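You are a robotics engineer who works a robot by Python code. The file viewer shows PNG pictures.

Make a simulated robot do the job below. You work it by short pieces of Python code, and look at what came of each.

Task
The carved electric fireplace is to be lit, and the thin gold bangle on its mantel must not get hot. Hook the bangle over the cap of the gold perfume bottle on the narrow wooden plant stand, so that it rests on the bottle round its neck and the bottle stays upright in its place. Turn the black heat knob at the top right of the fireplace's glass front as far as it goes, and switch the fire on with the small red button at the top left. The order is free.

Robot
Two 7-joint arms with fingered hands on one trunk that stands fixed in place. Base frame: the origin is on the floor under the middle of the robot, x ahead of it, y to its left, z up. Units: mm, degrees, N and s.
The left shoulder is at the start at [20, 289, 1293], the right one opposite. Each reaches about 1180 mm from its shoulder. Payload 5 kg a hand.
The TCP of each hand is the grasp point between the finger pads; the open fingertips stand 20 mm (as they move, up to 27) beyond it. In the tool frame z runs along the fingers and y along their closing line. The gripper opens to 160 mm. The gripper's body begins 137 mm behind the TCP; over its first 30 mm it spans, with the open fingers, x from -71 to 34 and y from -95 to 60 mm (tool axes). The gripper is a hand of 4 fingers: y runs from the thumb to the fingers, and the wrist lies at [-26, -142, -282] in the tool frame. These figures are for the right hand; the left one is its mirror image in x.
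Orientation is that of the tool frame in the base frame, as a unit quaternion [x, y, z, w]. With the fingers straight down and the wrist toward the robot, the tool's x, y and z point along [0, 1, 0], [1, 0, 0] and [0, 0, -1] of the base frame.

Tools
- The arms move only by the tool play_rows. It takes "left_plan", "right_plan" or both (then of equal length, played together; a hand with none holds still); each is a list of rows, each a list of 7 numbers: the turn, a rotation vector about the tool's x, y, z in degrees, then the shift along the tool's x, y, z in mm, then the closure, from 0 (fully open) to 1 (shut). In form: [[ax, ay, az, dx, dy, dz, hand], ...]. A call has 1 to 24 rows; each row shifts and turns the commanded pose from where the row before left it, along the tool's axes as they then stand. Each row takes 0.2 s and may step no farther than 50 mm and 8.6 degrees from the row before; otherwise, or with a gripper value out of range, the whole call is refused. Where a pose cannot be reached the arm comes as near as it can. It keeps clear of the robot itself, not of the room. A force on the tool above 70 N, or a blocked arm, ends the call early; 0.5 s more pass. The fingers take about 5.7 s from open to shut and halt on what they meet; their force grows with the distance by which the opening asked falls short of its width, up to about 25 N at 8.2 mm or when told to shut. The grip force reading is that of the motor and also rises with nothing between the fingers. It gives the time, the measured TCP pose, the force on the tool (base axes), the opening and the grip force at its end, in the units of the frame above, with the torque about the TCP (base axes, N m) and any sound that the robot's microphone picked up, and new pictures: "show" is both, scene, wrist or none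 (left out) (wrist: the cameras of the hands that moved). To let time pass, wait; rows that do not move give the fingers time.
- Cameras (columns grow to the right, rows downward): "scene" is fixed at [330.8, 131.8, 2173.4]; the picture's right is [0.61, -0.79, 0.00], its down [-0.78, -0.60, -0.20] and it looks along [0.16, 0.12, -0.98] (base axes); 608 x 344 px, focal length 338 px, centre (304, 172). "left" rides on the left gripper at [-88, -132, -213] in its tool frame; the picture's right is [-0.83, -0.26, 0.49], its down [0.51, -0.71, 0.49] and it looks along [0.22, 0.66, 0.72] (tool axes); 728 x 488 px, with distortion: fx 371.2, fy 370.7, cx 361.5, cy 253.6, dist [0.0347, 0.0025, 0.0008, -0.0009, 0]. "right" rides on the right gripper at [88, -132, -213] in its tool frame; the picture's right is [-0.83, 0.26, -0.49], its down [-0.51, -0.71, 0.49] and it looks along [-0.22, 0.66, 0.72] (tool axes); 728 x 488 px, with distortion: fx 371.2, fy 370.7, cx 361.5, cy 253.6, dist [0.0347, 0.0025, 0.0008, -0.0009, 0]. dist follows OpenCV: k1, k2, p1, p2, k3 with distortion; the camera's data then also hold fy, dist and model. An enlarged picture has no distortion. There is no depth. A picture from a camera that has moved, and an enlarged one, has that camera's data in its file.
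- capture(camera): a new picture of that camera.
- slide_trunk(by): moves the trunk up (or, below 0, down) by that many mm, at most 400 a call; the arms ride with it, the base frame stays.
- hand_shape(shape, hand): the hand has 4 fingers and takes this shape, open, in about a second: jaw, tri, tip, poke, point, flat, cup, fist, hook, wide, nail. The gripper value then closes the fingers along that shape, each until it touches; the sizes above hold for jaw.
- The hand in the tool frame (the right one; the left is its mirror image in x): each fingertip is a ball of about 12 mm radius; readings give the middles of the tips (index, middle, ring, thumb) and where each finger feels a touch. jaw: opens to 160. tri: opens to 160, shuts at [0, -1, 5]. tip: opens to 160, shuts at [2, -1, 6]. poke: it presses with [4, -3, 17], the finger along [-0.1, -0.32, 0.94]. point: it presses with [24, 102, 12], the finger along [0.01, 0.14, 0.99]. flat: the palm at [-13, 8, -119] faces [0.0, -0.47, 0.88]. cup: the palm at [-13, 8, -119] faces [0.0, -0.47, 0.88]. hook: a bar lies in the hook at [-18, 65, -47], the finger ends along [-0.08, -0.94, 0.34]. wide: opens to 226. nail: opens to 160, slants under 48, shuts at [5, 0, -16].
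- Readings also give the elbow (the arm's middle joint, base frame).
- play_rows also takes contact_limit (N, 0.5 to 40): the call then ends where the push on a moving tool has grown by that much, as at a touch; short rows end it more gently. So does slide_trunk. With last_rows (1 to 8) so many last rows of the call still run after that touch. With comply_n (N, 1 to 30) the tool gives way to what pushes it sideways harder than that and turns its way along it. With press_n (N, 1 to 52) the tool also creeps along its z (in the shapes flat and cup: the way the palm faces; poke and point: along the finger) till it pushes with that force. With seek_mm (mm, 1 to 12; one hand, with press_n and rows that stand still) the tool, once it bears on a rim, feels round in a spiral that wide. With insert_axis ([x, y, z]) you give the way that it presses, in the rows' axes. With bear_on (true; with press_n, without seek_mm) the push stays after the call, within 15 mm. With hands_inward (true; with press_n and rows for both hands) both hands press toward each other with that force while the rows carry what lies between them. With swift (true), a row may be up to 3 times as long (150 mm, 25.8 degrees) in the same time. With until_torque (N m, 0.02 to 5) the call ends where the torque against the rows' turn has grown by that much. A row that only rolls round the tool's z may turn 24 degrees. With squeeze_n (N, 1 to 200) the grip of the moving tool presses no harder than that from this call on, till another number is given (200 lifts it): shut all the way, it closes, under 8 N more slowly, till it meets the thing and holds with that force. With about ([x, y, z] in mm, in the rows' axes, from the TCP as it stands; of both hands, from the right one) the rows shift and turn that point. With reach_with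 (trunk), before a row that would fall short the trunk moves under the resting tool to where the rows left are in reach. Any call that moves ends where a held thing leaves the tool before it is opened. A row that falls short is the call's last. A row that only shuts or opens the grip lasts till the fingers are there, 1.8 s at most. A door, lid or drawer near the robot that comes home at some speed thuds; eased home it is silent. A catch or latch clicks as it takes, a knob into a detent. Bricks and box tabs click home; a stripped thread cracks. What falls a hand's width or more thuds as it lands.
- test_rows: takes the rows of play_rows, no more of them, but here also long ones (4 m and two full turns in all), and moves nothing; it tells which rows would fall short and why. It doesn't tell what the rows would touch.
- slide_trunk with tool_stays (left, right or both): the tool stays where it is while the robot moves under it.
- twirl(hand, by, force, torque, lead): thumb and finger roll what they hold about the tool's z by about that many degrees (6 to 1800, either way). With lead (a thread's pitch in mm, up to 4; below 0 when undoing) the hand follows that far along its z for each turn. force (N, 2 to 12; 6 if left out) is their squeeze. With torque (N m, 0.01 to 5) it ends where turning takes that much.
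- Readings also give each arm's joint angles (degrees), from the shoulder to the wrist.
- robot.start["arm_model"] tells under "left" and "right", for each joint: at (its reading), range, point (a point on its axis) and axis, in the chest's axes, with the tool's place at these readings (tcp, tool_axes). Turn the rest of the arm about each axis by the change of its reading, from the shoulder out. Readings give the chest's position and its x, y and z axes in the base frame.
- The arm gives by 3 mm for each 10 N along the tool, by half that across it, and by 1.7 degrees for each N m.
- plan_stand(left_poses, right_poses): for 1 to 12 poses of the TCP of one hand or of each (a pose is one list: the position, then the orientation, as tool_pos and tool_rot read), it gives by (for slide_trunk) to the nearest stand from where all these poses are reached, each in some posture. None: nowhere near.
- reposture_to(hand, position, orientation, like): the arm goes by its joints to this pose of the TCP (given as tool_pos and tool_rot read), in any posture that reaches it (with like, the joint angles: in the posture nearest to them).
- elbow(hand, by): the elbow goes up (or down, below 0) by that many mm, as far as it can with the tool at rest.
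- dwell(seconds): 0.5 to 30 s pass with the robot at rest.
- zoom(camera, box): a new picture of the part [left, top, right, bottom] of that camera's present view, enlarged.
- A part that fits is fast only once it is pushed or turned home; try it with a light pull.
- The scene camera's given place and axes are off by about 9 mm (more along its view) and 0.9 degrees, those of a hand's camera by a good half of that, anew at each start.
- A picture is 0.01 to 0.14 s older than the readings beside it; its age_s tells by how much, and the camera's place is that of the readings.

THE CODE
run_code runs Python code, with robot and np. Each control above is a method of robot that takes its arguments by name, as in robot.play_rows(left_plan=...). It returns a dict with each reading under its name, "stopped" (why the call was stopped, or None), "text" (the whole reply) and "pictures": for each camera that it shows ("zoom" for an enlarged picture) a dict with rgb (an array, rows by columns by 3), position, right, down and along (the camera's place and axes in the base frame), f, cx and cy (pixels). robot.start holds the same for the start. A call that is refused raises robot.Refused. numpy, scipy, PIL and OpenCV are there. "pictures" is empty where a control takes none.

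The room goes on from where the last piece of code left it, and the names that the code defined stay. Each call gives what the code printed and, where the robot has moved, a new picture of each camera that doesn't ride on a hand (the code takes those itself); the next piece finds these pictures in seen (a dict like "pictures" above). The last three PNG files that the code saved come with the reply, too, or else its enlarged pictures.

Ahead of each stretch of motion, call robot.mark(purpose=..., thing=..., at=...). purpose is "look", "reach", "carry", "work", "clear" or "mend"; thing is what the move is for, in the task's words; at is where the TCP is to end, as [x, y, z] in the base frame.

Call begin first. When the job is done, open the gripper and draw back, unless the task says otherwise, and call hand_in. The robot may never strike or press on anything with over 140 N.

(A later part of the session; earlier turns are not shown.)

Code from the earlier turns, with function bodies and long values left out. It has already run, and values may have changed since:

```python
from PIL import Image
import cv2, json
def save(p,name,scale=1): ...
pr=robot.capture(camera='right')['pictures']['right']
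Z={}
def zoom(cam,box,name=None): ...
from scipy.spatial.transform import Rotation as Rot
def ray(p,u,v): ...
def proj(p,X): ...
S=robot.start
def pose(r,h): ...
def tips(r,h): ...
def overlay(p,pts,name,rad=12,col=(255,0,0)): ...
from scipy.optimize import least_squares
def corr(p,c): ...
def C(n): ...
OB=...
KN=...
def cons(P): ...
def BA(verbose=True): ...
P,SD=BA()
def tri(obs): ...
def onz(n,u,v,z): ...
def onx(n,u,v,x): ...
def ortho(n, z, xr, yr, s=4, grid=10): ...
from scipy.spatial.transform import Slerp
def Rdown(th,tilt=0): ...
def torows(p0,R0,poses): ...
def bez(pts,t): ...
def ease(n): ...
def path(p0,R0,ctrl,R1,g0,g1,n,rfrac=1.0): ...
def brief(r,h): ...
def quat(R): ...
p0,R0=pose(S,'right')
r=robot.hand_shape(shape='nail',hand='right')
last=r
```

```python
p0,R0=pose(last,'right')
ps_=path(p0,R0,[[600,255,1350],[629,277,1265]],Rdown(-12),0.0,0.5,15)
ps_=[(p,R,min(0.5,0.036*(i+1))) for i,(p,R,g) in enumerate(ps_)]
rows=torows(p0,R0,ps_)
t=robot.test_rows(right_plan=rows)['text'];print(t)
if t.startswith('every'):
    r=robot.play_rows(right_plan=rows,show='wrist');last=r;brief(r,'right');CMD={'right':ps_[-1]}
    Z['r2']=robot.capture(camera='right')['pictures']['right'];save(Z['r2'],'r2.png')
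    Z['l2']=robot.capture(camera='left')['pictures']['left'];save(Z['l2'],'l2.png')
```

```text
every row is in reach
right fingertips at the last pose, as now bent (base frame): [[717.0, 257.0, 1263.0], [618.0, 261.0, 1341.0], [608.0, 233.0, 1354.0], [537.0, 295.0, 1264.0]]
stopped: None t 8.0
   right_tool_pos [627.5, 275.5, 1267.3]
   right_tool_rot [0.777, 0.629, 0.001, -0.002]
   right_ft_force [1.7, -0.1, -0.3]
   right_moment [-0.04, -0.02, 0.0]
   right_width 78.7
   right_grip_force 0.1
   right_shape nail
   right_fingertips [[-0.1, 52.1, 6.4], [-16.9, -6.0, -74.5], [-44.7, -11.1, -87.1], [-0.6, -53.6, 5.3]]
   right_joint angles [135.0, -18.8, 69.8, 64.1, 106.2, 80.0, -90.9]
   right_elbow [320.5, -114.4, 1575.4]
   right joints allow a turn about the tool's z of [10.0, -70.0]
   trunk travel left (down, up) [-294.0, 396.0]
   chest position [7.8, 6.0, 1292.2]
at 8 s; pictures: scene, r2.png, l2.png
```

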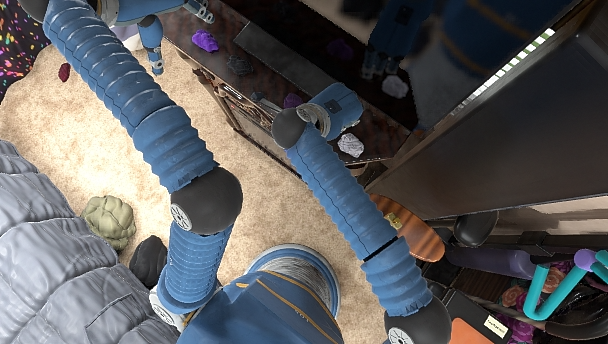

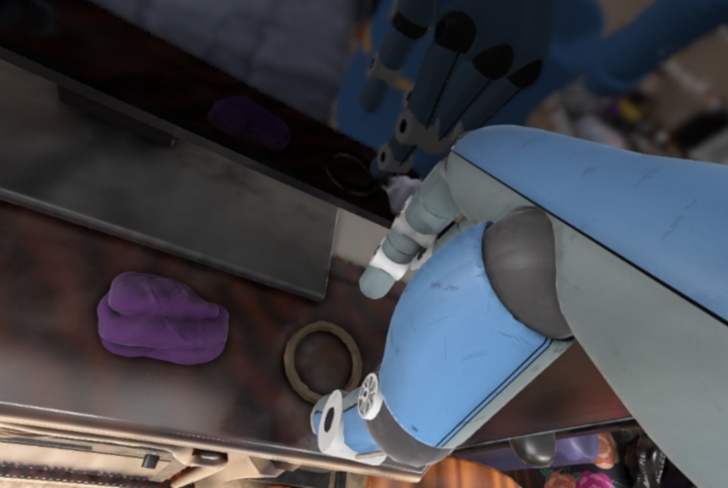

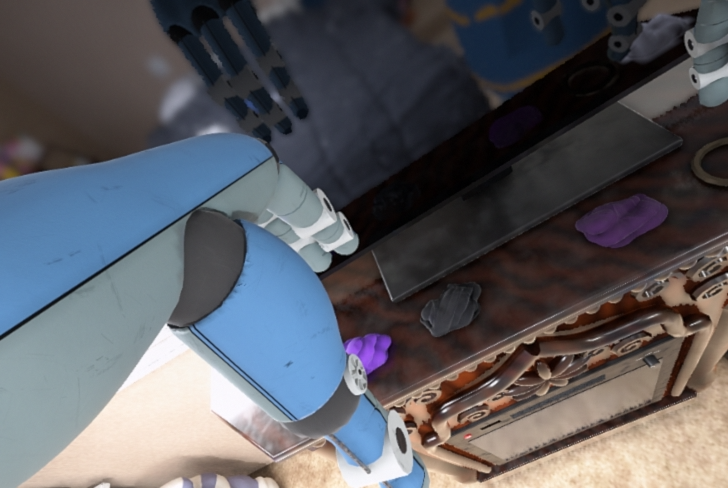

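```python
p=zoom('right',[270,255,420,365],'r2_a')
p=zoom('right',[255,310,405,420],'r2_b')
p=zoom('left',[640,20,728,120],'l2_tip')
print(tips(last,'right'),proj(C('r2_a'),tips(last,'right')[0]),proj(C('l2_tip'),tips(last,'right')[0]))
```

```text
[[ 678.43  264.58 1260.8 ]
 [ 618.18  259.89 1341.74]
 [ 607.42  233.71 1354.24]
 [ 574.94  286.1  1262.1 ]] [[488.83 125.95]] [[567.69 347.83]]
at 8 s; pictures: r2_a.png, r2_b.png, l2_tip.png
```

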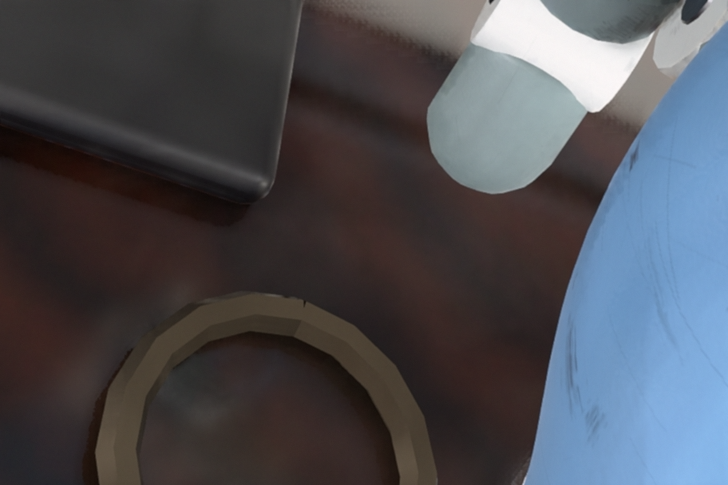

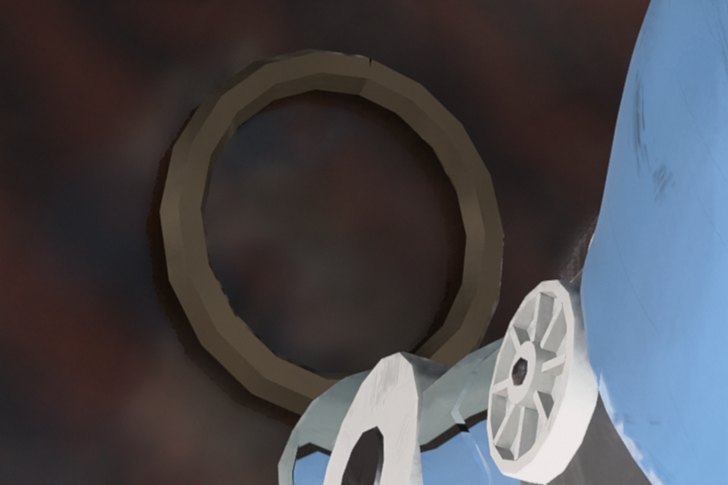

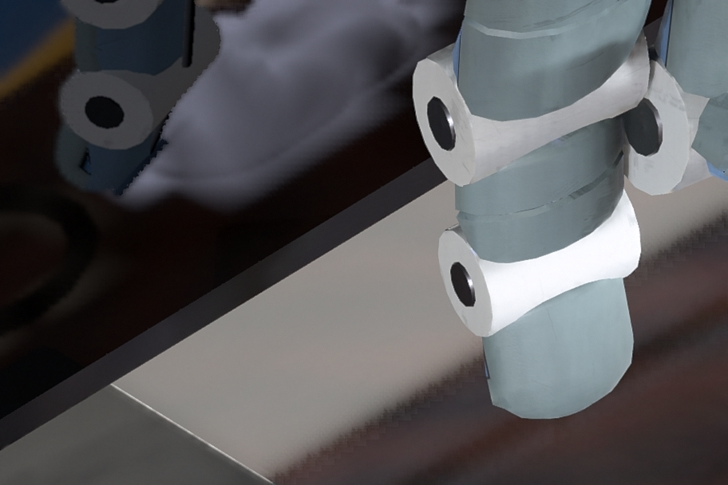

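```python
p=zoom('right',[90,415,210,488],'r2_knob')
p=zoom('scene',[365,200,425,240],'s2_bottle')
p=zoom('scene',[340,0,608,300],'s2_right')
```

```text
at 8 s; pictures: r2_knob.png, s2_bottle.png, s2_right.png
```

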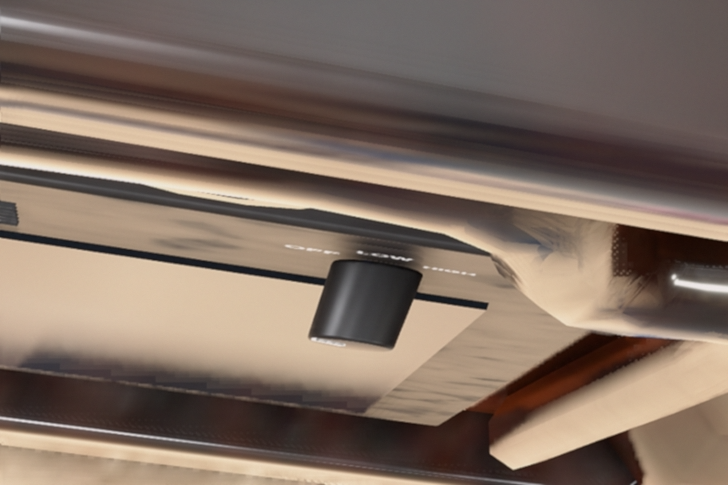

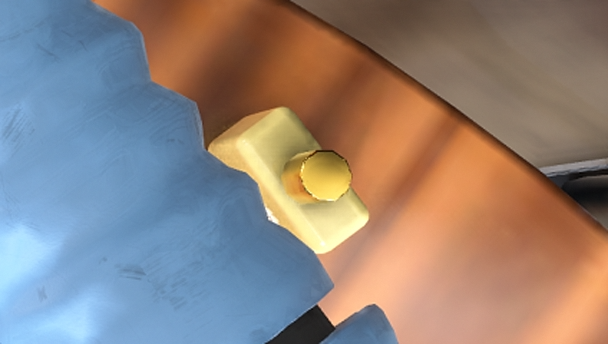

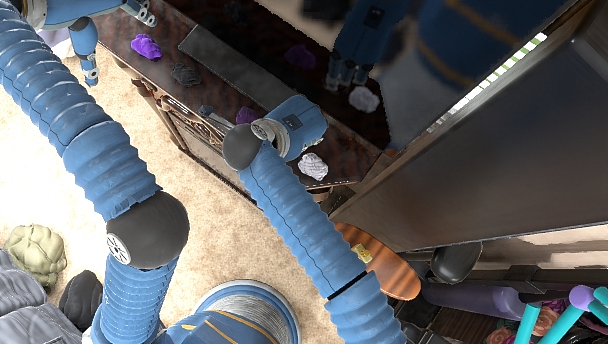

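```python
OB['seam'].append(('r2_b',370,61))
OB['tvR'].append(('r2_a',264,193))
OB['knobface'].append(('r2_knob',351,343))
OB['glassTR'].append(('r2_knob',488,304))
OB['frameBR'].append(('r2_knob',438,425))
OB['ventR'].append(('r2_knob',16,203))
OB.pop('ventRb')
OB['cap'].append(('s2_bottle',326,175))
def cons(P):
    r=[(P['glassTL'][2]-P['glassTR'][2])/0.7,(P['tvL'][2]-P['tvR'][2])/1.5,(P['frameBL'][2]-P['frameBR'][2])/1.0]
    r+=list((P['glassTR'][:2]-P['glassBR'][:2])/0.7)
    u=P['glassTL']-P['glassTR'];u[2]=0;u/=np.linalg.norm(u);n=np.array([u[1],-u[0],0])
    for k in ['frameBR','frameBL','dispL','dispR','ventR']: r.append((P[k]-P['glassTR'])@n/1.5)
    return r
t2=tips(last,'right')
KN+=[('r2_a',496,124,t2[0],0.7),('l2_tip',558,347,t2[0],1.5)]
P,SD=BA()
print({k:SD[k] for k in ['seam','cap','button','knobface']})
zc=P['seam'][2]-2
Image.fromarray(np.hstack([ortho(n,zc,(580,690),(230,325),5) for n in ('s_bangle2','r_bangle2','r2_b')])).save('o1.png')
Image.fromarray(np.vstack([np.hstack([ortho(n,z,(535,605),(-130,-50),5) for z in (950,955,960)]) for n in ('s2_bottle','r_bottle')])).save('o2.png')
```

```text
tvR [ 681.19  287.11 1207.59] [np.float64(0.5), np.float64(0.6), np.float64(0.4), np.float64(0.3)]
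tvL [ 682.94  682.61 1208.5 ] [np.float64(0.7), np.float64(0.3)]
knobface [589.46 350.01 670.52] [np.float64(0.2), np.float64(0.2), np.float64(0.3), np.float64(0.2)]
glassTR [608.21 314.46 616.95] [np.float64(0.7), np.float64(0.7), np.float64(0.5), np.float64(0.4)]
glassBR [607.61 313.42 179.57] [np.float64(0.7), np.float64(1.8), np.float64(2.1)]
frameBR [609.55 278.9  132.35] [np.float64(1.1), np.float64(0.7), np.float64(1.1), np.float64(1.0)]
frameBL [610.08 820.21 132.41] [np.float64(0.3)]
glassTL [609.13 785.68 616.88] [np.float64(0.4), np.float64(0.2)]
button [606.07 770.31 674.29] [np.float64(0.6), np.float64(0.2)]
mantelcorner [ 558.39  178.91 1207.95] [np.float64(0.8), np.float64(0.3)]
cap [570.96 -96.53 970.27] [np.float64(0.5), np.float64(0.5), np.float64(0.5)]
seam [ 660.39  275.68 1208.48] [np.float64(0.4), np.float64(0.7), np.float64(0.6), np.float64(0.2)]
dispL [609.83 735.55 680.29] [np.float64(0.7), np.float64(0.2)]
dispR [608.71 685.69 664.41] [np.float64(0.5), np.float64(0.3)]
ventR [609.08 439.81 680.87] [np.float64(0.5), np.float64(0.8), np.float64(0.5)]
r_tips [ 1.4  -0.53]
r_tips [ 0.83 -0.7 ]
l_tips [-0.23  1.15]
l_tips [-0.35 -0.2 ]
s_ltips [-0.64  1.66]
s_ltips [-0.19  0.11]
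r2_a [-0.21 -0.15]
l2_tip [-0.36  1.65]
{'s': array([ -0.64,  -0.12,   0.74,  -1.67,  -5.85, -15.97]), 'r': array([ 0.1 ,  0.42,  0.36,  1.32, -1.39, -0.51]), 'l': array([ 0.59, -0.01,  0.22, -1.38,  0.95, -6.83])} cost 30.57421782004411
{'seam': array([1.07, 0.79, 1.31]), 'cap': array([2.24, 1.88, 4.66]), 'button': array([2.12, 2.38, 7.27]), 'knobface': array([1.3 , 1.12, 2.44])}
at 8 s; pictures: o1.png, o2.png
```

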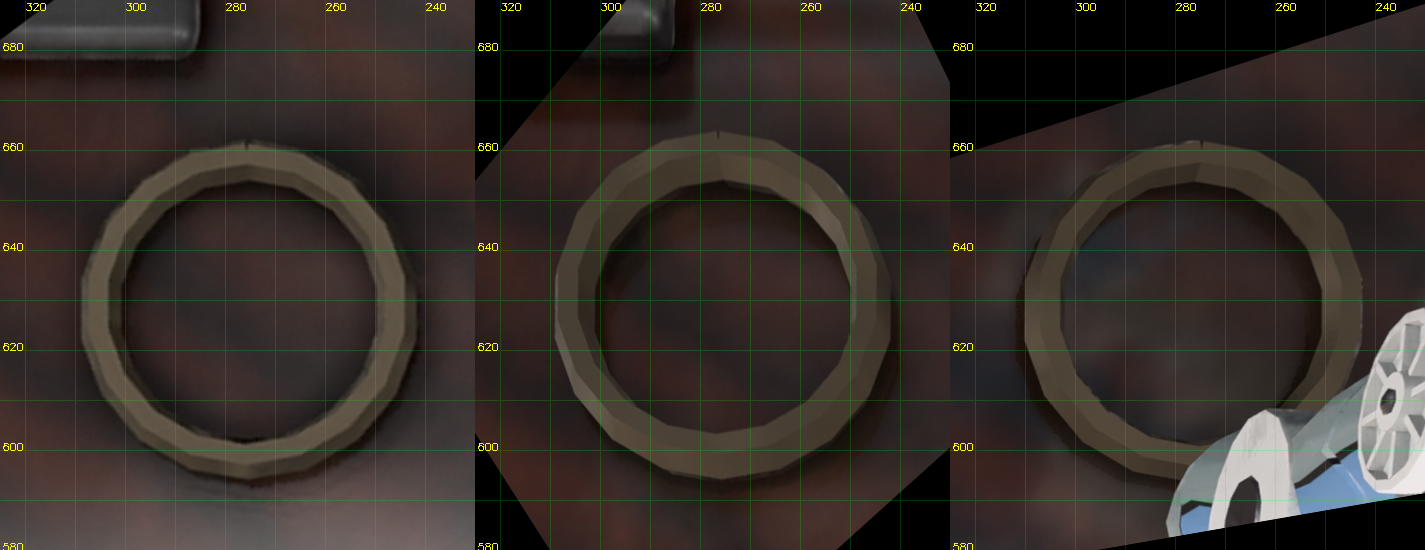

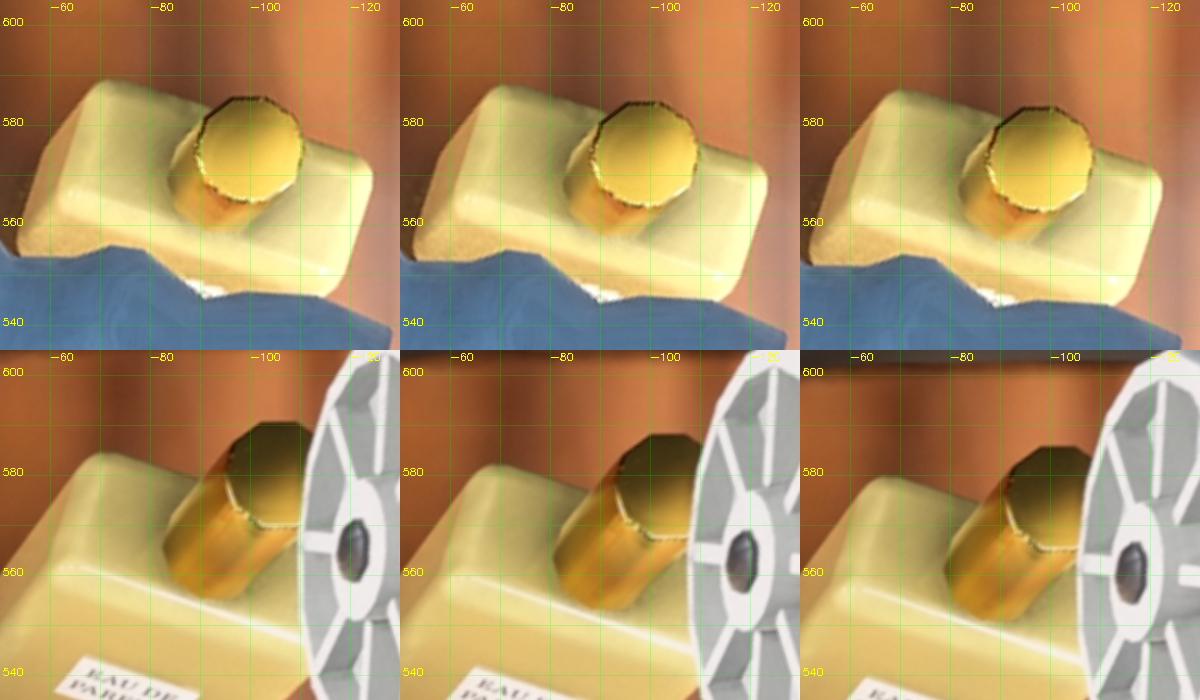

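```python
p0,R0=pose(last,'right')
Rg=Rdown(-12,-0.6)
ps_=path(p0,R0,[[628.6,276.2,1225.5]],Rg,0.5,0.53,6)
r=robot.play_rows(right_plan=torows(p0,R0,ps_));last=r;brief(r,'right');print(tips(r,'right'))
p=zoom('right',[250,240,450,450],'r3_a')
im=ortho('r3_a',1206.5,(560,700),(225,330),5)
for X in tips(r,'right')[[0,3]]: cv2.circle(im,(int((330-X[1])*5),int((700-X[0])*5)),60,(255,0,0),1)
Image.fromarray(im).save('o1.png')
```

```text
stopped: None t 9.6
   right_tool_pos [629.0, 276.8, 1223.9]
   right_tool_rot [0.777, 0.63, 0.005, 0.003]
   right_ft_force [-0.6, 0.2, -0.1]
   right_moment [-0.02, -0.05, 0.02]
   right_width 73.6
   right_grip_force 0.0
   right_shape nail
   right_fingertips [[0.2, 49.9, 5.4], [-16.9, -6.0, -74.5], [-44.7, -11.1, -87.1], [-0.2, -50.5, 5.0]]
   right_joint angles [133.3, -19.1, 68.1, 67.8, 104.1, 77.2, -86.7]
   right_elbow [325.2, -112.8, 1564.0]
   right joints allow a turn about the tool's z of [10.0, -70.0]
   trunk travel left (down, up) [-294.0, 396.0]
   chest position [8.1, 6.2, 1292.2]
[[ 677.92  266.69 1219.05]
 [ 618.78  261.38 1298.26]
 [ 607.9   235.22 1310.69]
 [ 579.61  287.05 1218.35]]
at 10 s; pictures: scene, r3_a.png, o1.png
```

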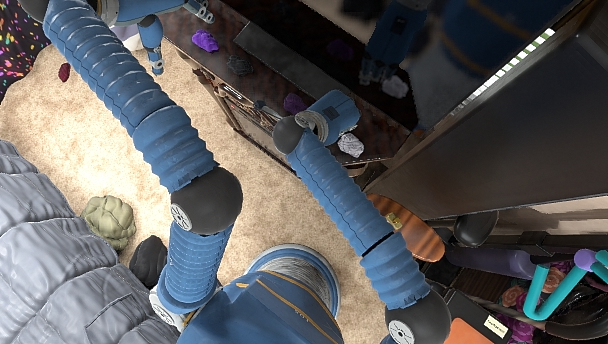

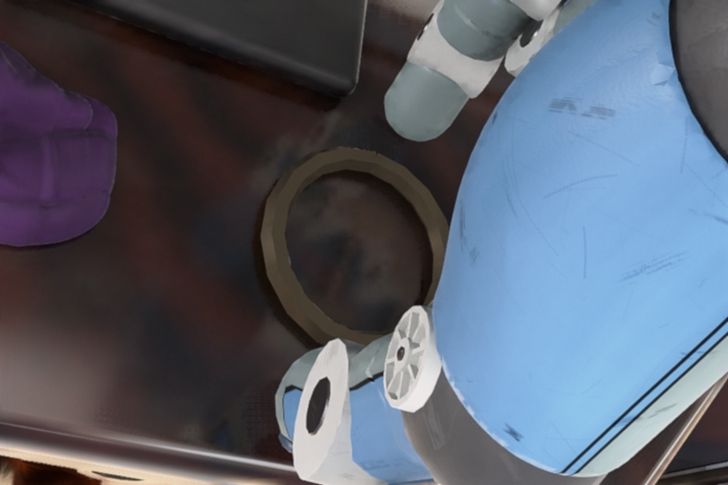

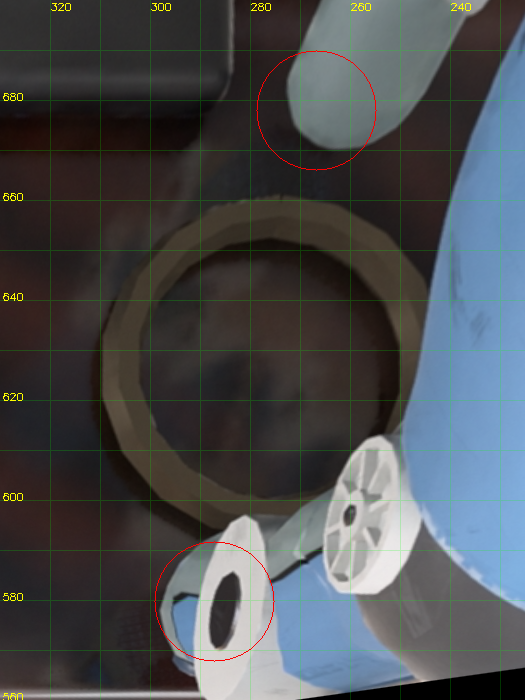

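```python
p0,R0=pose(last,'right')
d=R0.T@np.array([-1.4,-0.9,-2.0])
r=robot.play_rows(right_plan=[[0,0,0,*map(float,d),0.53]]+[[0,0,0,0,0,0,0.53]]*3,press_n=2.5,squeeze_n=5);last=r;brief(r,'right');print(tips(r,'right'))
if r['right_ft_force'][2]>1.0:
    r=robot.play_rows(right_plan=[[0,0,0,0,0,0,1.0]]*3,press_n=2.5,squeeze_n=5);last=r;brief(r,'right');print(tips(r,'right'))
p=zoom('right',[250,240,450,450],'r4_a')
```

```text
stopped: None t 10.6
   right_tool_pos [627.1, 275.4, 1220.9]
   right_tool_rot [0.777, 0.63, 0.005, 0.002]
   right_ft_force [-0.6, 0.5, 3.6]
   right_mean force [0.19, -0.32, 0.8]
   right_moment [0.05, 0.22, -0.03]
   right_width 73.6
   right_grip_force 0.1
   right_shape nail
   right_fingertips [[0.2, 49.9, 5.4], [-16.9, -6.0, -74.5], [-44.7, -11.1, -87.1], [-0.2, -50.5, 5.0]]
   right_touch [None, None, None, [6.3, -58.0, 20.1]]
   right_joint angles [133.2, -19.0, 68.0, 68.3, 104.0, 77.0, -86.2]
   right_elbow [329.4, -113.8, 1562.8]
   right joints allow a turn about the tool's z of [10.0, -70.0]
   trunk travel left (down, up) [-294.0, 396.0]
   chest position [7.7, 6.0, 1292.2]
[[ 676.02  265.3  1215.97]
 [ 616.97  259.87 1295.25]
 [ 606.11  233.68 1307.66]
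 [ 577.7   285.66 1215.42]]
stopped: None t 16.2
   right_tool_pos [628.7, 274.4, 1220.1]
   right_tool_rot [0.777, 0.63, 0.005, 0.003]
   right_ft_force [-0.7, 0.5, -0.6]
   right_mean force [0.04, 0.06, -0.06]
   right_moment [0.0, -0.01, -0.02]
   right_width 64.9
   right_grip_force 4.3
   right_shape nail
   right_fingertips [[8.1, 6.3, -16.0], [-15.2, -4.7, -89.0], [-45.2, -8.8, -100.5], [0.3, -74.5, 6.8]]
   right_joint angles [133.2, -19.0, 67.9, 68.4, 103.9, 76.9, -86.1]
   right_elbow [329.4, -113.8, 1562.8]
   right joints allow a turn about the tool's z of [10.0, -70.0]
   trunk travel left (down, up) [-294.0, 396.0]
   chest position [8.0, 6.1, 1292.2]
[[ 636.35  281.   1236.2 ]
 [ 619.93  260.35 1308.98]
 [ 609.59  231.83 1320.32]
 [ 555.95  290.1  1212.49]]
at 17 s; pictures: scene, r4_a.png
```

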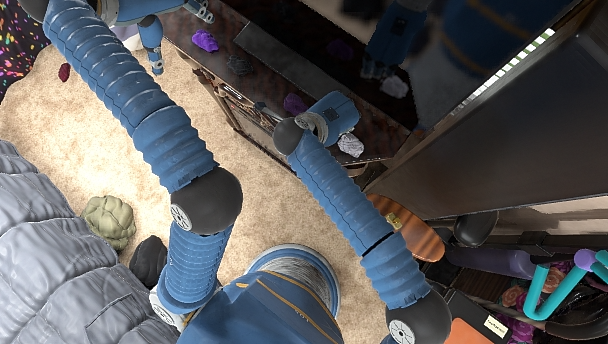

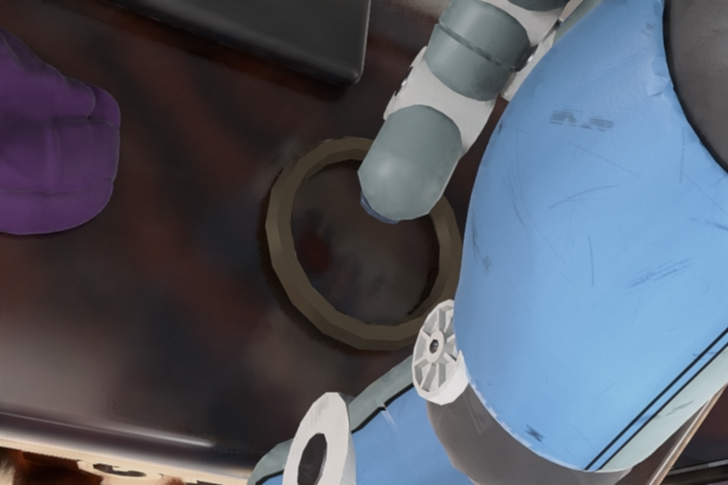

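```python
print(last['text'])
im=ortho('r4_a',1204,(550,700),(225,330),5)
Image.fromarray(im).save('o1.png')
p=zoom('left',[640,60,728,200],'l4_tip')
p=zoom('right',[320,230,440,345],'r4_tip')
print(proj(C('r4_tip'),tips(last,'right')[0]),proj(C('l4_tip'),tips(last,'right')[0]))
```

```text
time: 16.2
left_tool_pos: [527.1, 660.7, 1428.3]
left_tool_rot: [0.707, 0.707, -0.001, 0.0]
left_ft_force: [-0.2, 0.2, -0.1]
left_mean force: [0.0, 0.27, -0.18]
left_moment: [-0.01, 0.01, 0.02]
left_width: 159.1
left_grip_force: 0.0
left_shape: jaw
left_fingertips: [[-10.6, 91.0, 5.5], [18.7, 92.4, 6.1], [48.0, 92.8, -0.1], [-0.2, -93.1, 3.2]]
left_joint angles: [146.0, -5.3, -82.7, 85.9, -109.0, 86.0, 101.1]
left_elbow: [275.1, 278.8, 1659.5]
right_tool_pos: [628.7, 274.4, 1220.1]
right_tool_rot: [0.777, 0.63, 0.005, 0.003]
right_ft_force: [-0.7, 0.5, -0.6]
right_mean force: [0.04, 0.06, -0.06]
right_moment: [0.0, -0.01, -0.02]
right_width: 64.9
right_grip_force: 4.3
right_shape: nail
right_fingertips: [[8.1, 6.3, -16.0], [-15.2, -4.7, -89.0], [-45.2, -8.8, -100.5], [0.3, -74.5, 6.8]]
right_joint angles: [133.2, -19.0, 67.9, 68.4, 103.9, 76.9, -86.1]
right_elbow: [329.4, -113.8, 1562.8]
right joints allow a turn about the tool's z of: [10.0, -70.0]
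trunk travel left (down, up): [-294.0, 396.0]
chest position: [8.0, 6.1, 1292.2]
chest axes: [[1.0, 0.0, -0.0066], [0.0, 1.0, -0.0045], [0.0066, 0.0045, 1.0]]
[[318.56 341.12]] [[658.51 276.02]]
at 19 s; pictures: o1.png, l4_tip.png, r4_tip.png
```

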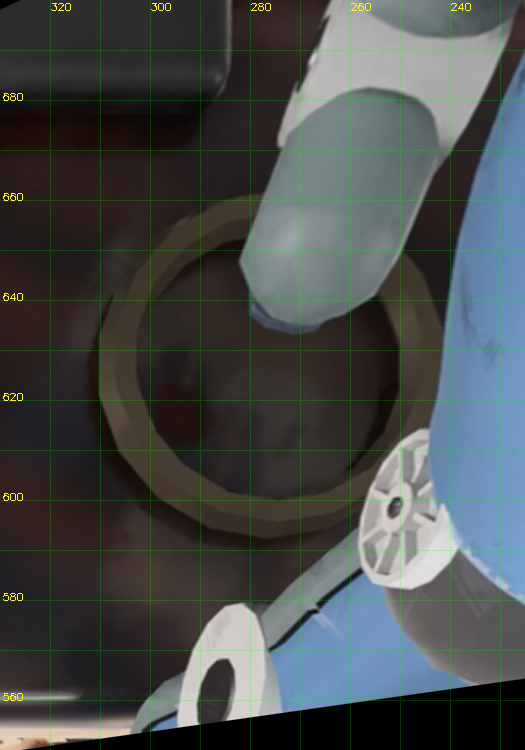

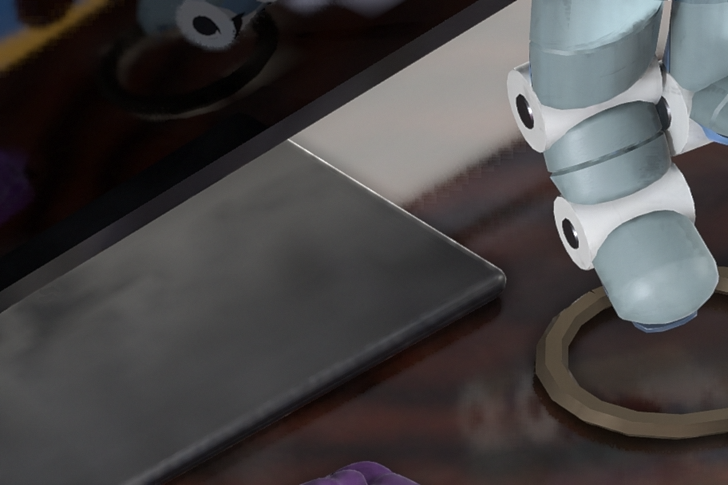

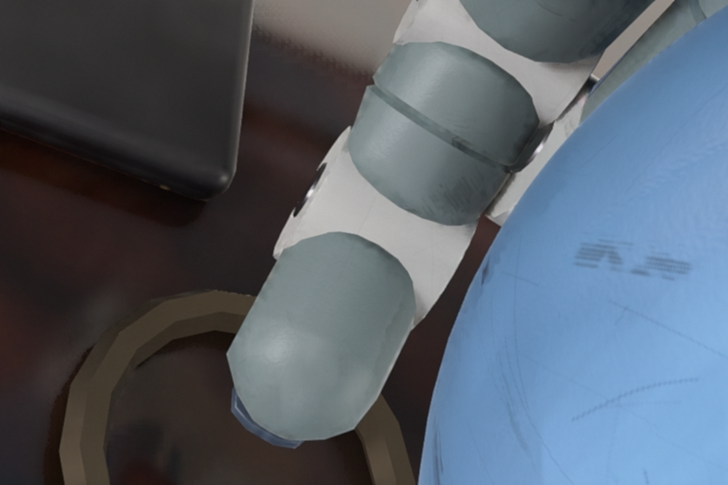

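```python
p0,R0=pose(last,'right')
def T(X): return R0.T@(X-p0)
for k,o in {'dip':[('l4_tip',571,232),('r4_tip',308,190)],'ball':[('l4_tip',663,272),('r4_tip',312,357)],
 'nailA':[('l4_tip',633,324),('r4_tip',231,409)],'nailB':[('l4_tip',697,316),('r4_tip',297,447)]}.items():
    X,e=tri(o);print(k,T(X),e)
p=zoom('right',[250,370,420,488],'r4_thumb')
p=zoom('right',[280,20,520,200],'r4_refl')
im=np.clip((p['rgb']/255.)**0.5*300,0,255).astype(np.uint8);Image.fromarray(im).save('r4_refl.png')
p=zoom('left',[500,0,680,120],'l4_refl')
im=np.clip((p['rgb']/255.)**0.5*300,0,255).astype(np.uint8);Image.fromarray(im).save('l4_refl.png')
```

```text
dip [ 19.38  28.69 -21.71] [0.8, 0.8]
ball [ 11.84  -1.07 -24.66] [1.6, 1.6]
nailA [15.49 -2.69 -5.25] [2.9, 2.9]
nailB [ 1.77 -4.6  -3.86] [0.7, 0.7]
at 22 s; pictures: r4_thumb.png, r4_refl.png, l4_refl.png
```

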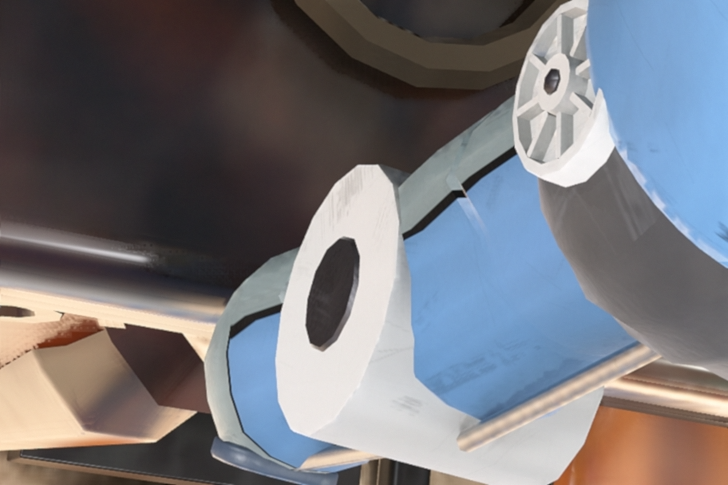

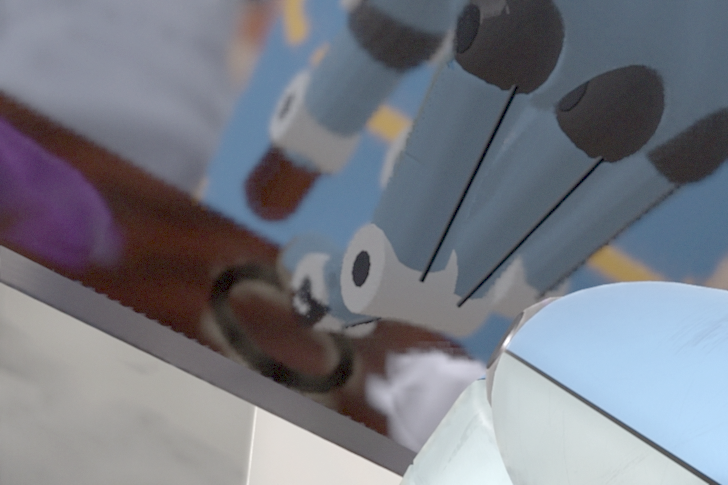

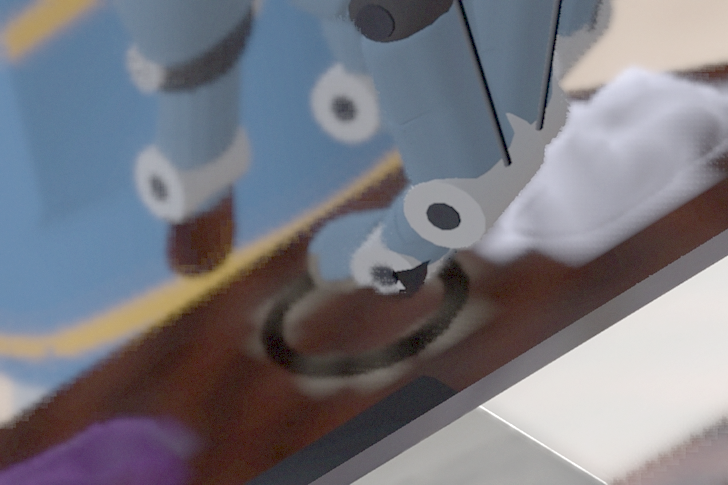

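```python
robot.mark(purpose='mend',thing='thin gold bangle',at=[626,273,1208])
g=0.625
r=robot.play_rows(right_plan=[[0,0,0,0,-1,-5,g],[0,0,0,-1,-1,-1,g]]+[[0,0,0,0,0,0,g]]*10,squeeze_n=10);last=r;brief(r,'right');print(tips(r,'right'))
p=zoom('right',[250,240,450,450],'r5_a')
p=zoom('left',[640,60,728,200],'l5_tip')
p=zoom('left',[500,0,680,120],'l5_refl')
im=np.clip((p['rgb']/255.)**0.5*300,0,255).astype(np.uint8);Image.fromarray(im).save('l5_refl.png')
```

```text
stopped: None t 24.8
   right_tool_pos [626.3, 275.1, 1226.8]
   right_tool_rot [0.777, 0.63, 0.005, 0.003]
   right_ft_force [0.0, 0.8, 0.7]
   right_mean force [-0.1, 0.12, 0.2]
   right_moment [0.0, 0.0, -0.02]
   right_width 60.0
   right_grip_force 0.0
   right_shape nail
   right_fingertips [[1.4, 41.2, -4.2], [-15.9, -5.0, -73.0], [-44.8, -11.4, -87.3], [2.7, -43.2, -6.6]]
   right_joint angles [133.6, -18.8, 68.3, 68.4, 104.1, 77.4, -86.4]
   right_elbow [329.2, -114.3, 1566.3]
   right joints allow a turn about the tool's z of [10.0, -70.0]
   trunk travel left (down, up) [-294.0, 396.0]
   chest position [8.0, 6.1, 1292.2]
[[ 666.85  267.95 1231.46]
 [ 617.28  260.46 1299.68]
 [ 604.88  233.48 1313.79]
 [ 584.52  286.66 1232.94]]
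at 25 s; pictures: scene, r5_a.png, l5_tip.png, l5_refl.png
```

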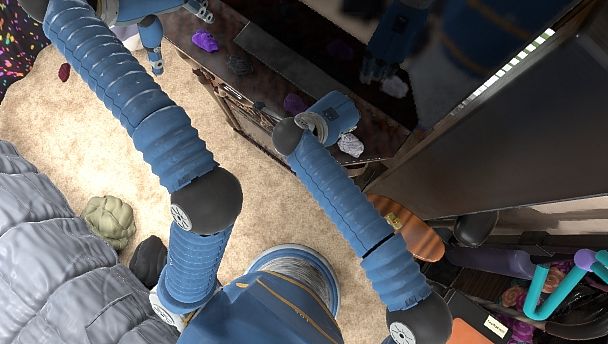

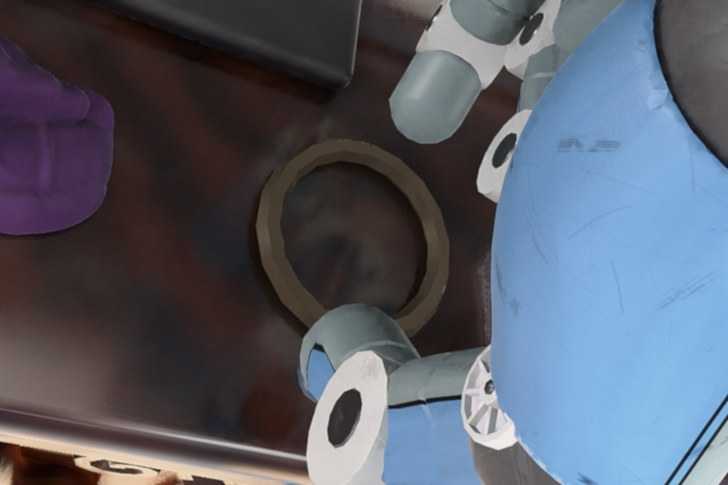

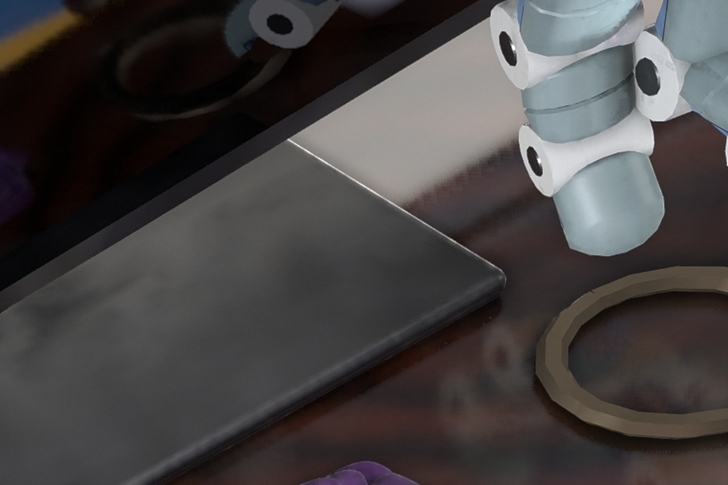

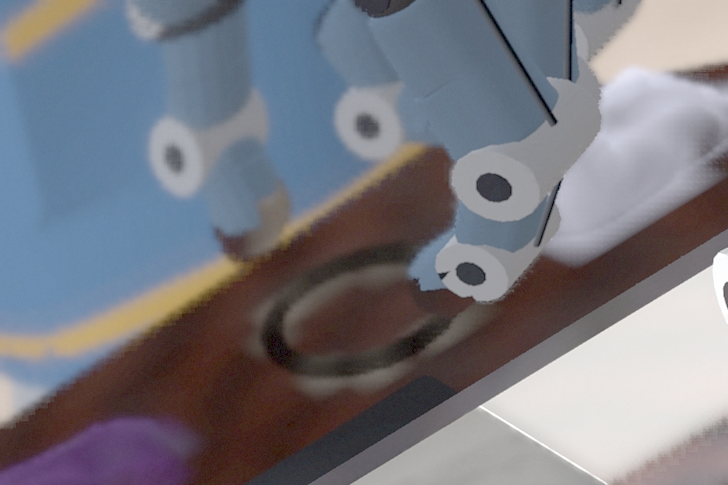

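```python
p0,R0=pose(last,'right')
X,e=tri([('l5_tip',535,160),('r5_a',436,15)]);print('dip',T(X),e)
def ontoolx(n,u,v,x):
    o,d=ray(C(n),u,v);o=R0.T@(o-p0);d=R0.T@d;return o+d*(x-o[0])/d[0]
for x in (12,14,16,18): print(x,'dip',ontoolx('l5_tip',535,160,x),'ip',ontoolx('r5_a',345,418,x),'nail',ontoolx('r5_a',298,372,x-6))
p=zoom('right',[280,355,400,445],'r5_thumb')
p=zoom('right',[330,235,450,315],'r5_idx')
im=ortho('r5_a',1204,(570,690),(225,330),5);Image.fromarray(im).save('o1.png')
```

```text
dip [ 16.65  56.89 -25.24] [0.6, 0.6]
12 dip [ 12.    63.89 -16.33] ip [ 12.   -68.94 -33.44] nail [  6.   -43.95  22.87]
14 dip [ 14.    60.88 -19.8 ] ip [ 14.   -70.57 -38.21] nail [  8.   -46.07  17.05]
16 dip [ 16.    57.87 -23.26] ip [ 16.   -72.19 -42.99] nail [ 10.   -48.19  11.24]
18 dip [ 18.    54.87 -26.73] ip [ 18.   -73.81 -47.76] nail [ 12.   -50.31   5.43]
at 25 s; pictures: r5_thumb.png, r5_idx.png, o1.png
```

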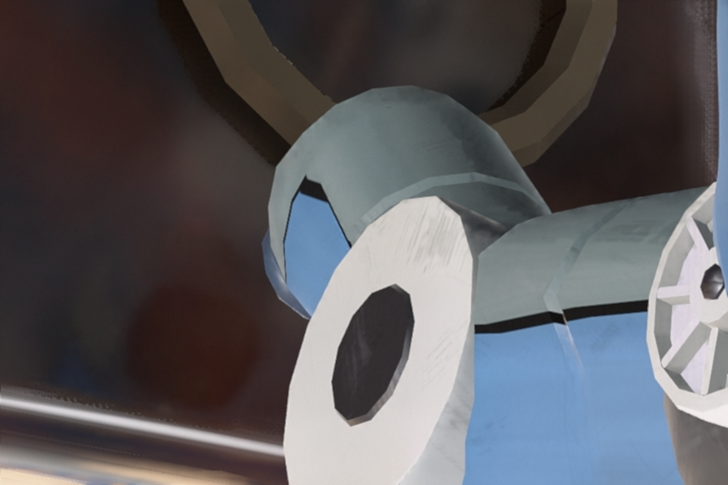

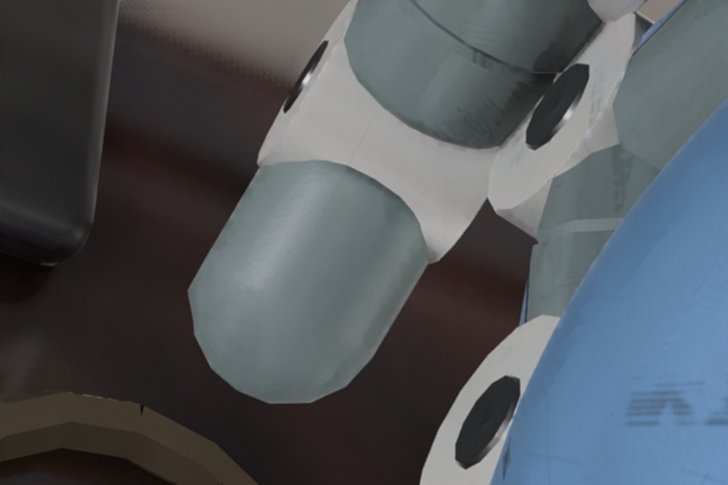

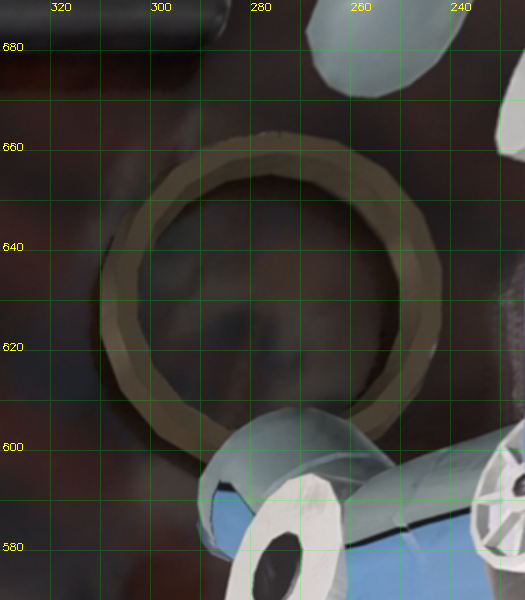

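```python
def ringmask(n):
    im=cv2.GaussianBlur(np.array(Z[n]['rgb']).astype(np.float32),(0,0),1.0)
    R_,G,B=im[...,0],im[...,1],im[...,2]
    return ((G-B)/(R_+1)>0.13)&(R_>G)&((R_-G)/(R_+1)<0.28)&(R_>45)&(R_<150)
def ringdist(n,uv,c,Rr):
    p=C(n);D=((uv[:,0:1]-p['cx'])/p['f'])*p['right']+((uv[:,1:2]-p['cy'])/p['f'])*p['down']+p['along'];D/=np.linalg.norm(D,axis=1)[:,None]
    th=np.linspace(0,2*np.pi,360,endpoint=False);Q=c+Rr*np.stack([np.cos(th),np.sin(th),0*th],1)-p['position']
    d2=(Q**2).sum(1)[None]-(D@Q.T)**2
    return np.sqrt(np.maximum(d2.min(1),0))
def ringedges(n,c):
    m=ringmask(n).astype(np.uint8);m=cv2.morphologyEx(m,cv2.MORPH_OPEN,np.ones((5,5)));m=cv2.morphologyEx(m,cv2.MORPH_CLOSE,np.ones((5,5)))
    uv=np.vstack([k[:,0] for k in cv2.findContours(m,cv2.RETR_LIST,cv2.CHAIN_APPROX_NONE)[0]]).astype(float)+0.5
    d=ringdist(n,uv,c,30);return uv[d<8][::3]
def ringfit(n,c,free=False):
    uv=ringedges(n,c)
    s=least_squares(lambda x:ringdist(n,uv,np.array([x[0],x[1],c[2]]),x[2])-x[3],[c[0],c[1],30,3.7],loss='cauchy',f_scale=0.4,diff_step=1e-5)
    return s.x
for n in ['r2_b','r3_a','r4_a','r5_a']: print(n,ringfit(n,np.array([628.5,276,1204.5])))
print(proj(C('r5_idx'),tips(last,'right')[0]),proj(C('r5_thumb'),tips(last,'right')[3]))
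overlay(C('r5_a'),tips(last,'right')[[0,3]],'o1.png')
```

```text
r2_b [628.4  275.71  30.08   3.46]
r3_a [627.16 274.58  30.33   3.36]
r4_a [626.29 276.35  30.17   3.31]
r5_a [628.77 276.2   30.09   3.35]
[[290.48 307.56]] [[402.15 195.79]]
at 25 s; pictures: o1.png
```

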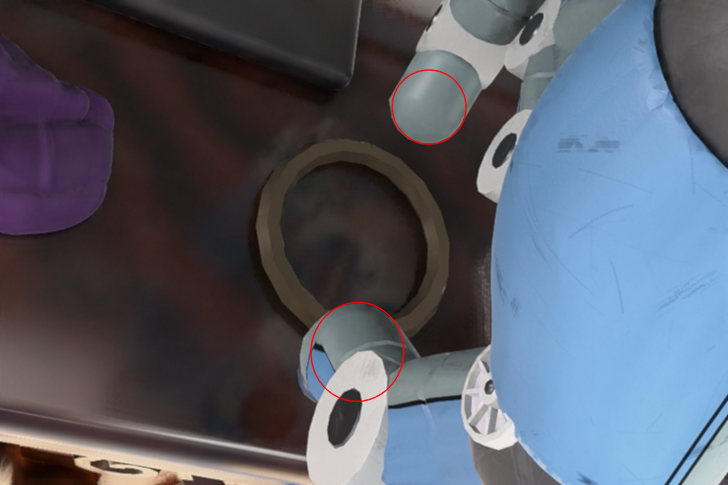

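```python
robot.mark(purpose='reach',thing='thin gold bangle',at=[629,273,1207])
p0,R0=pose(last,'right')
g=0.655
ps_=path(p0,R0,[[629.2,273.1,1211.0]],R0@Rot.from_rotvec([np.radians(-0.7),0,0]).as_matrix(),g,g,4)
r=robot.play_rows(right_plan=torows(p0,R0,ps_));last=r;brief(r,'right');tp=tips(r,'right');print(tp,(tp[0]+tp[3])/2)
p=zoom('right',[250,240,450,450],'r6_a');print(ringfit('r6_a',np.array([628.5,276,1204.0])))
p=zoom('left',[660,100,728,200],'l6_tip')
```

```text
stopped: None t 26.2
   right_tool_pos [628.0, 273.2, 1209.9]
   right_tool_rot [0.777, 0.629, 0.007, 0.007]
   right_ft_force [-0.7, 0.1, 0.3]
   right_moment [0.01, -0.01, 0.02]
   right_width 55.0
   right_grip_force 0.0
   right_shape nail
   right_fingertips [[2.5, 39.8, -9.2], [-16.5, -6.3, -73.6], [-45.6, -10.0, -86.7], [1.7, -41.7, -11.0]]
   right_joint angles [133.0, -18.9, 67.4, 69.9, 103.0, 76.3, -84.7]
   right_elbow [329.2, -111.6, 1562.3]
   right joints allow a turn about the tool's z of [10.0, -70.0]
   trunk travel left (down, up) [-294.0, 396.0]
   chest position [8.0, 6.1, 1292.2]
[[ 667.26  267.38 1219.89]
 [ 616.95  258.53 1283.33]
 [ 607.02  230.86 1296.29]
 [ 587.36  283.57 1220.08]] [ 627.31  275.47 1219.98]
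[625.55 277.93  30.25   3.35]
at 26 s; pictures: scene, r6_a.png, l6_tip.png
```

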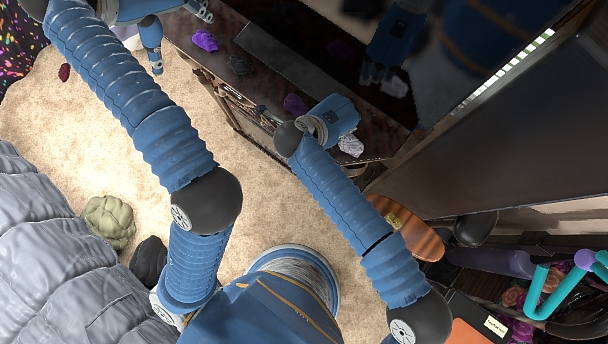

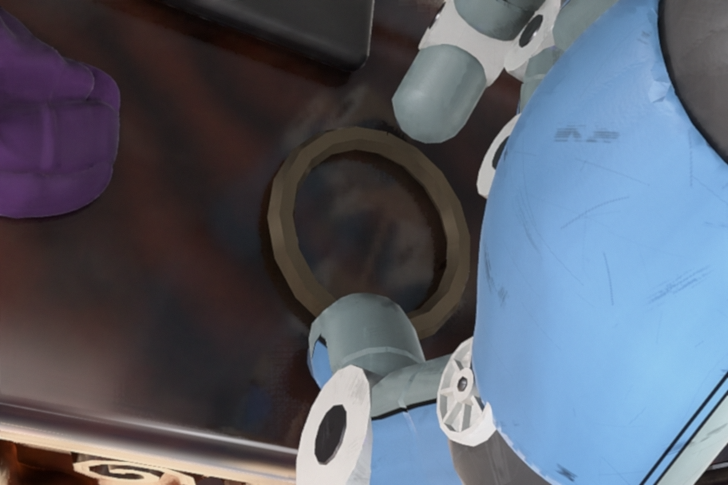

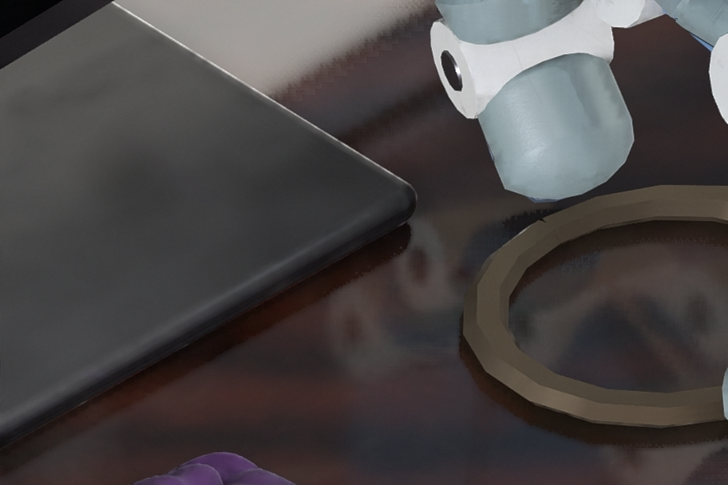

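```python
p0,R0=pose(last,'right')
p=Z['r6_a'];print(T(p['position']),R0.T@p['right'],R0.T@p['along'])
Rc0=pose(S,'right')[1].T@np.stack([pr['right'],pr['down'],pr['along']],1);pc0=pose(S,'right')[1].T@(pr['position']-pose(S,'right')[0]);print(pc0)
for n in ['r2_b','r3_a','r4_a','r5_a','r6_a']:
    p=Z[n];Rt=np.stack([p['right'],p['down'],p['along']],1)@Rc0.T;pt=p['position']-Rt@pc0
    f=ringfit(n,np.array([627,277,1204.]));print(n,pt,f,Rt.T@(np.array([f[0],f[1],1204])-pt))
im=ortho('r6_a',1204,(570,690),(225,330),5)
for X in tp[[0,3]]: cv2.circle(im,(int((330-X[1])*5),int((690-X[0])*5)),60,(255,0,0),1)
Image.fromarray(np.hstack([im,ortho('l6_tip',1204,(570,690),(225,330),5),ortho('l_bangle',1204,(570,690),(225,330),5)])).save('o1.png')
```

```text
[  88.54 -132.38 -212.17] [-0.84  0.26 -0.49] [-0.22  0.65  0.72]
[  87.7  -131.3  -212.76]
r2_b [ 628.71  273.71 1266.68] [628.6  275.51  30.14   3.46] [ 1.77 -0.86 62.68]
r3_a [ 628.47  274.12 1225.18] [627.4  274.34  30.39   3.37] [ 0.04 -1.39 21.17]
r4_a [ 626.47  274.7  1219.71] [626.54 276.11  30.23   3.31] [ 1.39 -0.44 15.7 ]
r5_a [ 627.1   273.42 1225.39] [629.01 275.97  30.15   3.36] [ 2.9   1.05 21.4 ]
r6_a [ 627.35  273.32 1209.89] [625.55 277.93  30.25   3.35] [ 4.13 -2.87  5.82]
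at 26 s; pictures: o1.png
```

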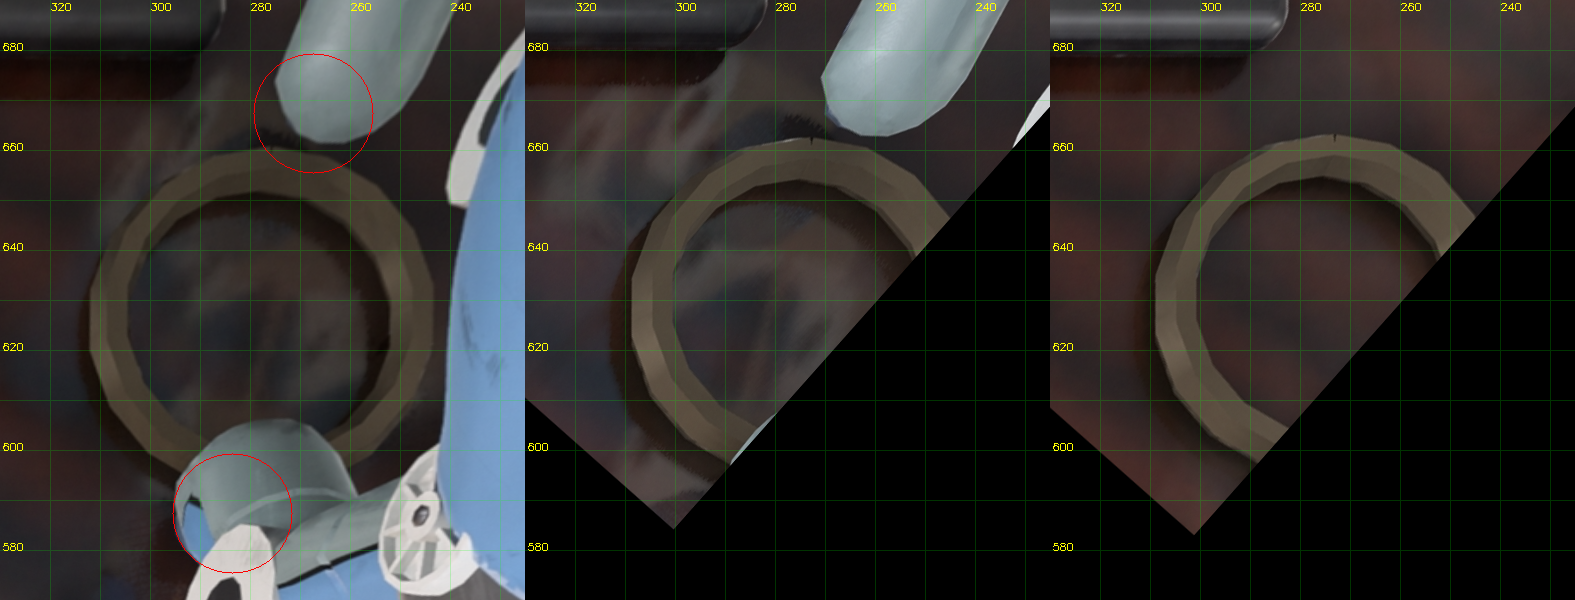

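```python
p=zoom('right',[310,245,430,335],'r6_idx');overlay(C('r6_idx'),tp[[0,3]],'o1.png')
p=zoom('right',[285,335,405,425],'r6_th');overlay(C('r6_th'),tp[[0,3]],'o2.png')
overlay(C('l6_tip'),tp[[0,3]],'o3.png')
print(T(Z['r6_idx']['position']),T(Z['r6_a']['position']))
```

```text
[  88.54 -132.38 -212.17] [  88.54 -132.38 -212.17]
at 26 s; pictures: r6_th.png, o2.png, o3.png
```

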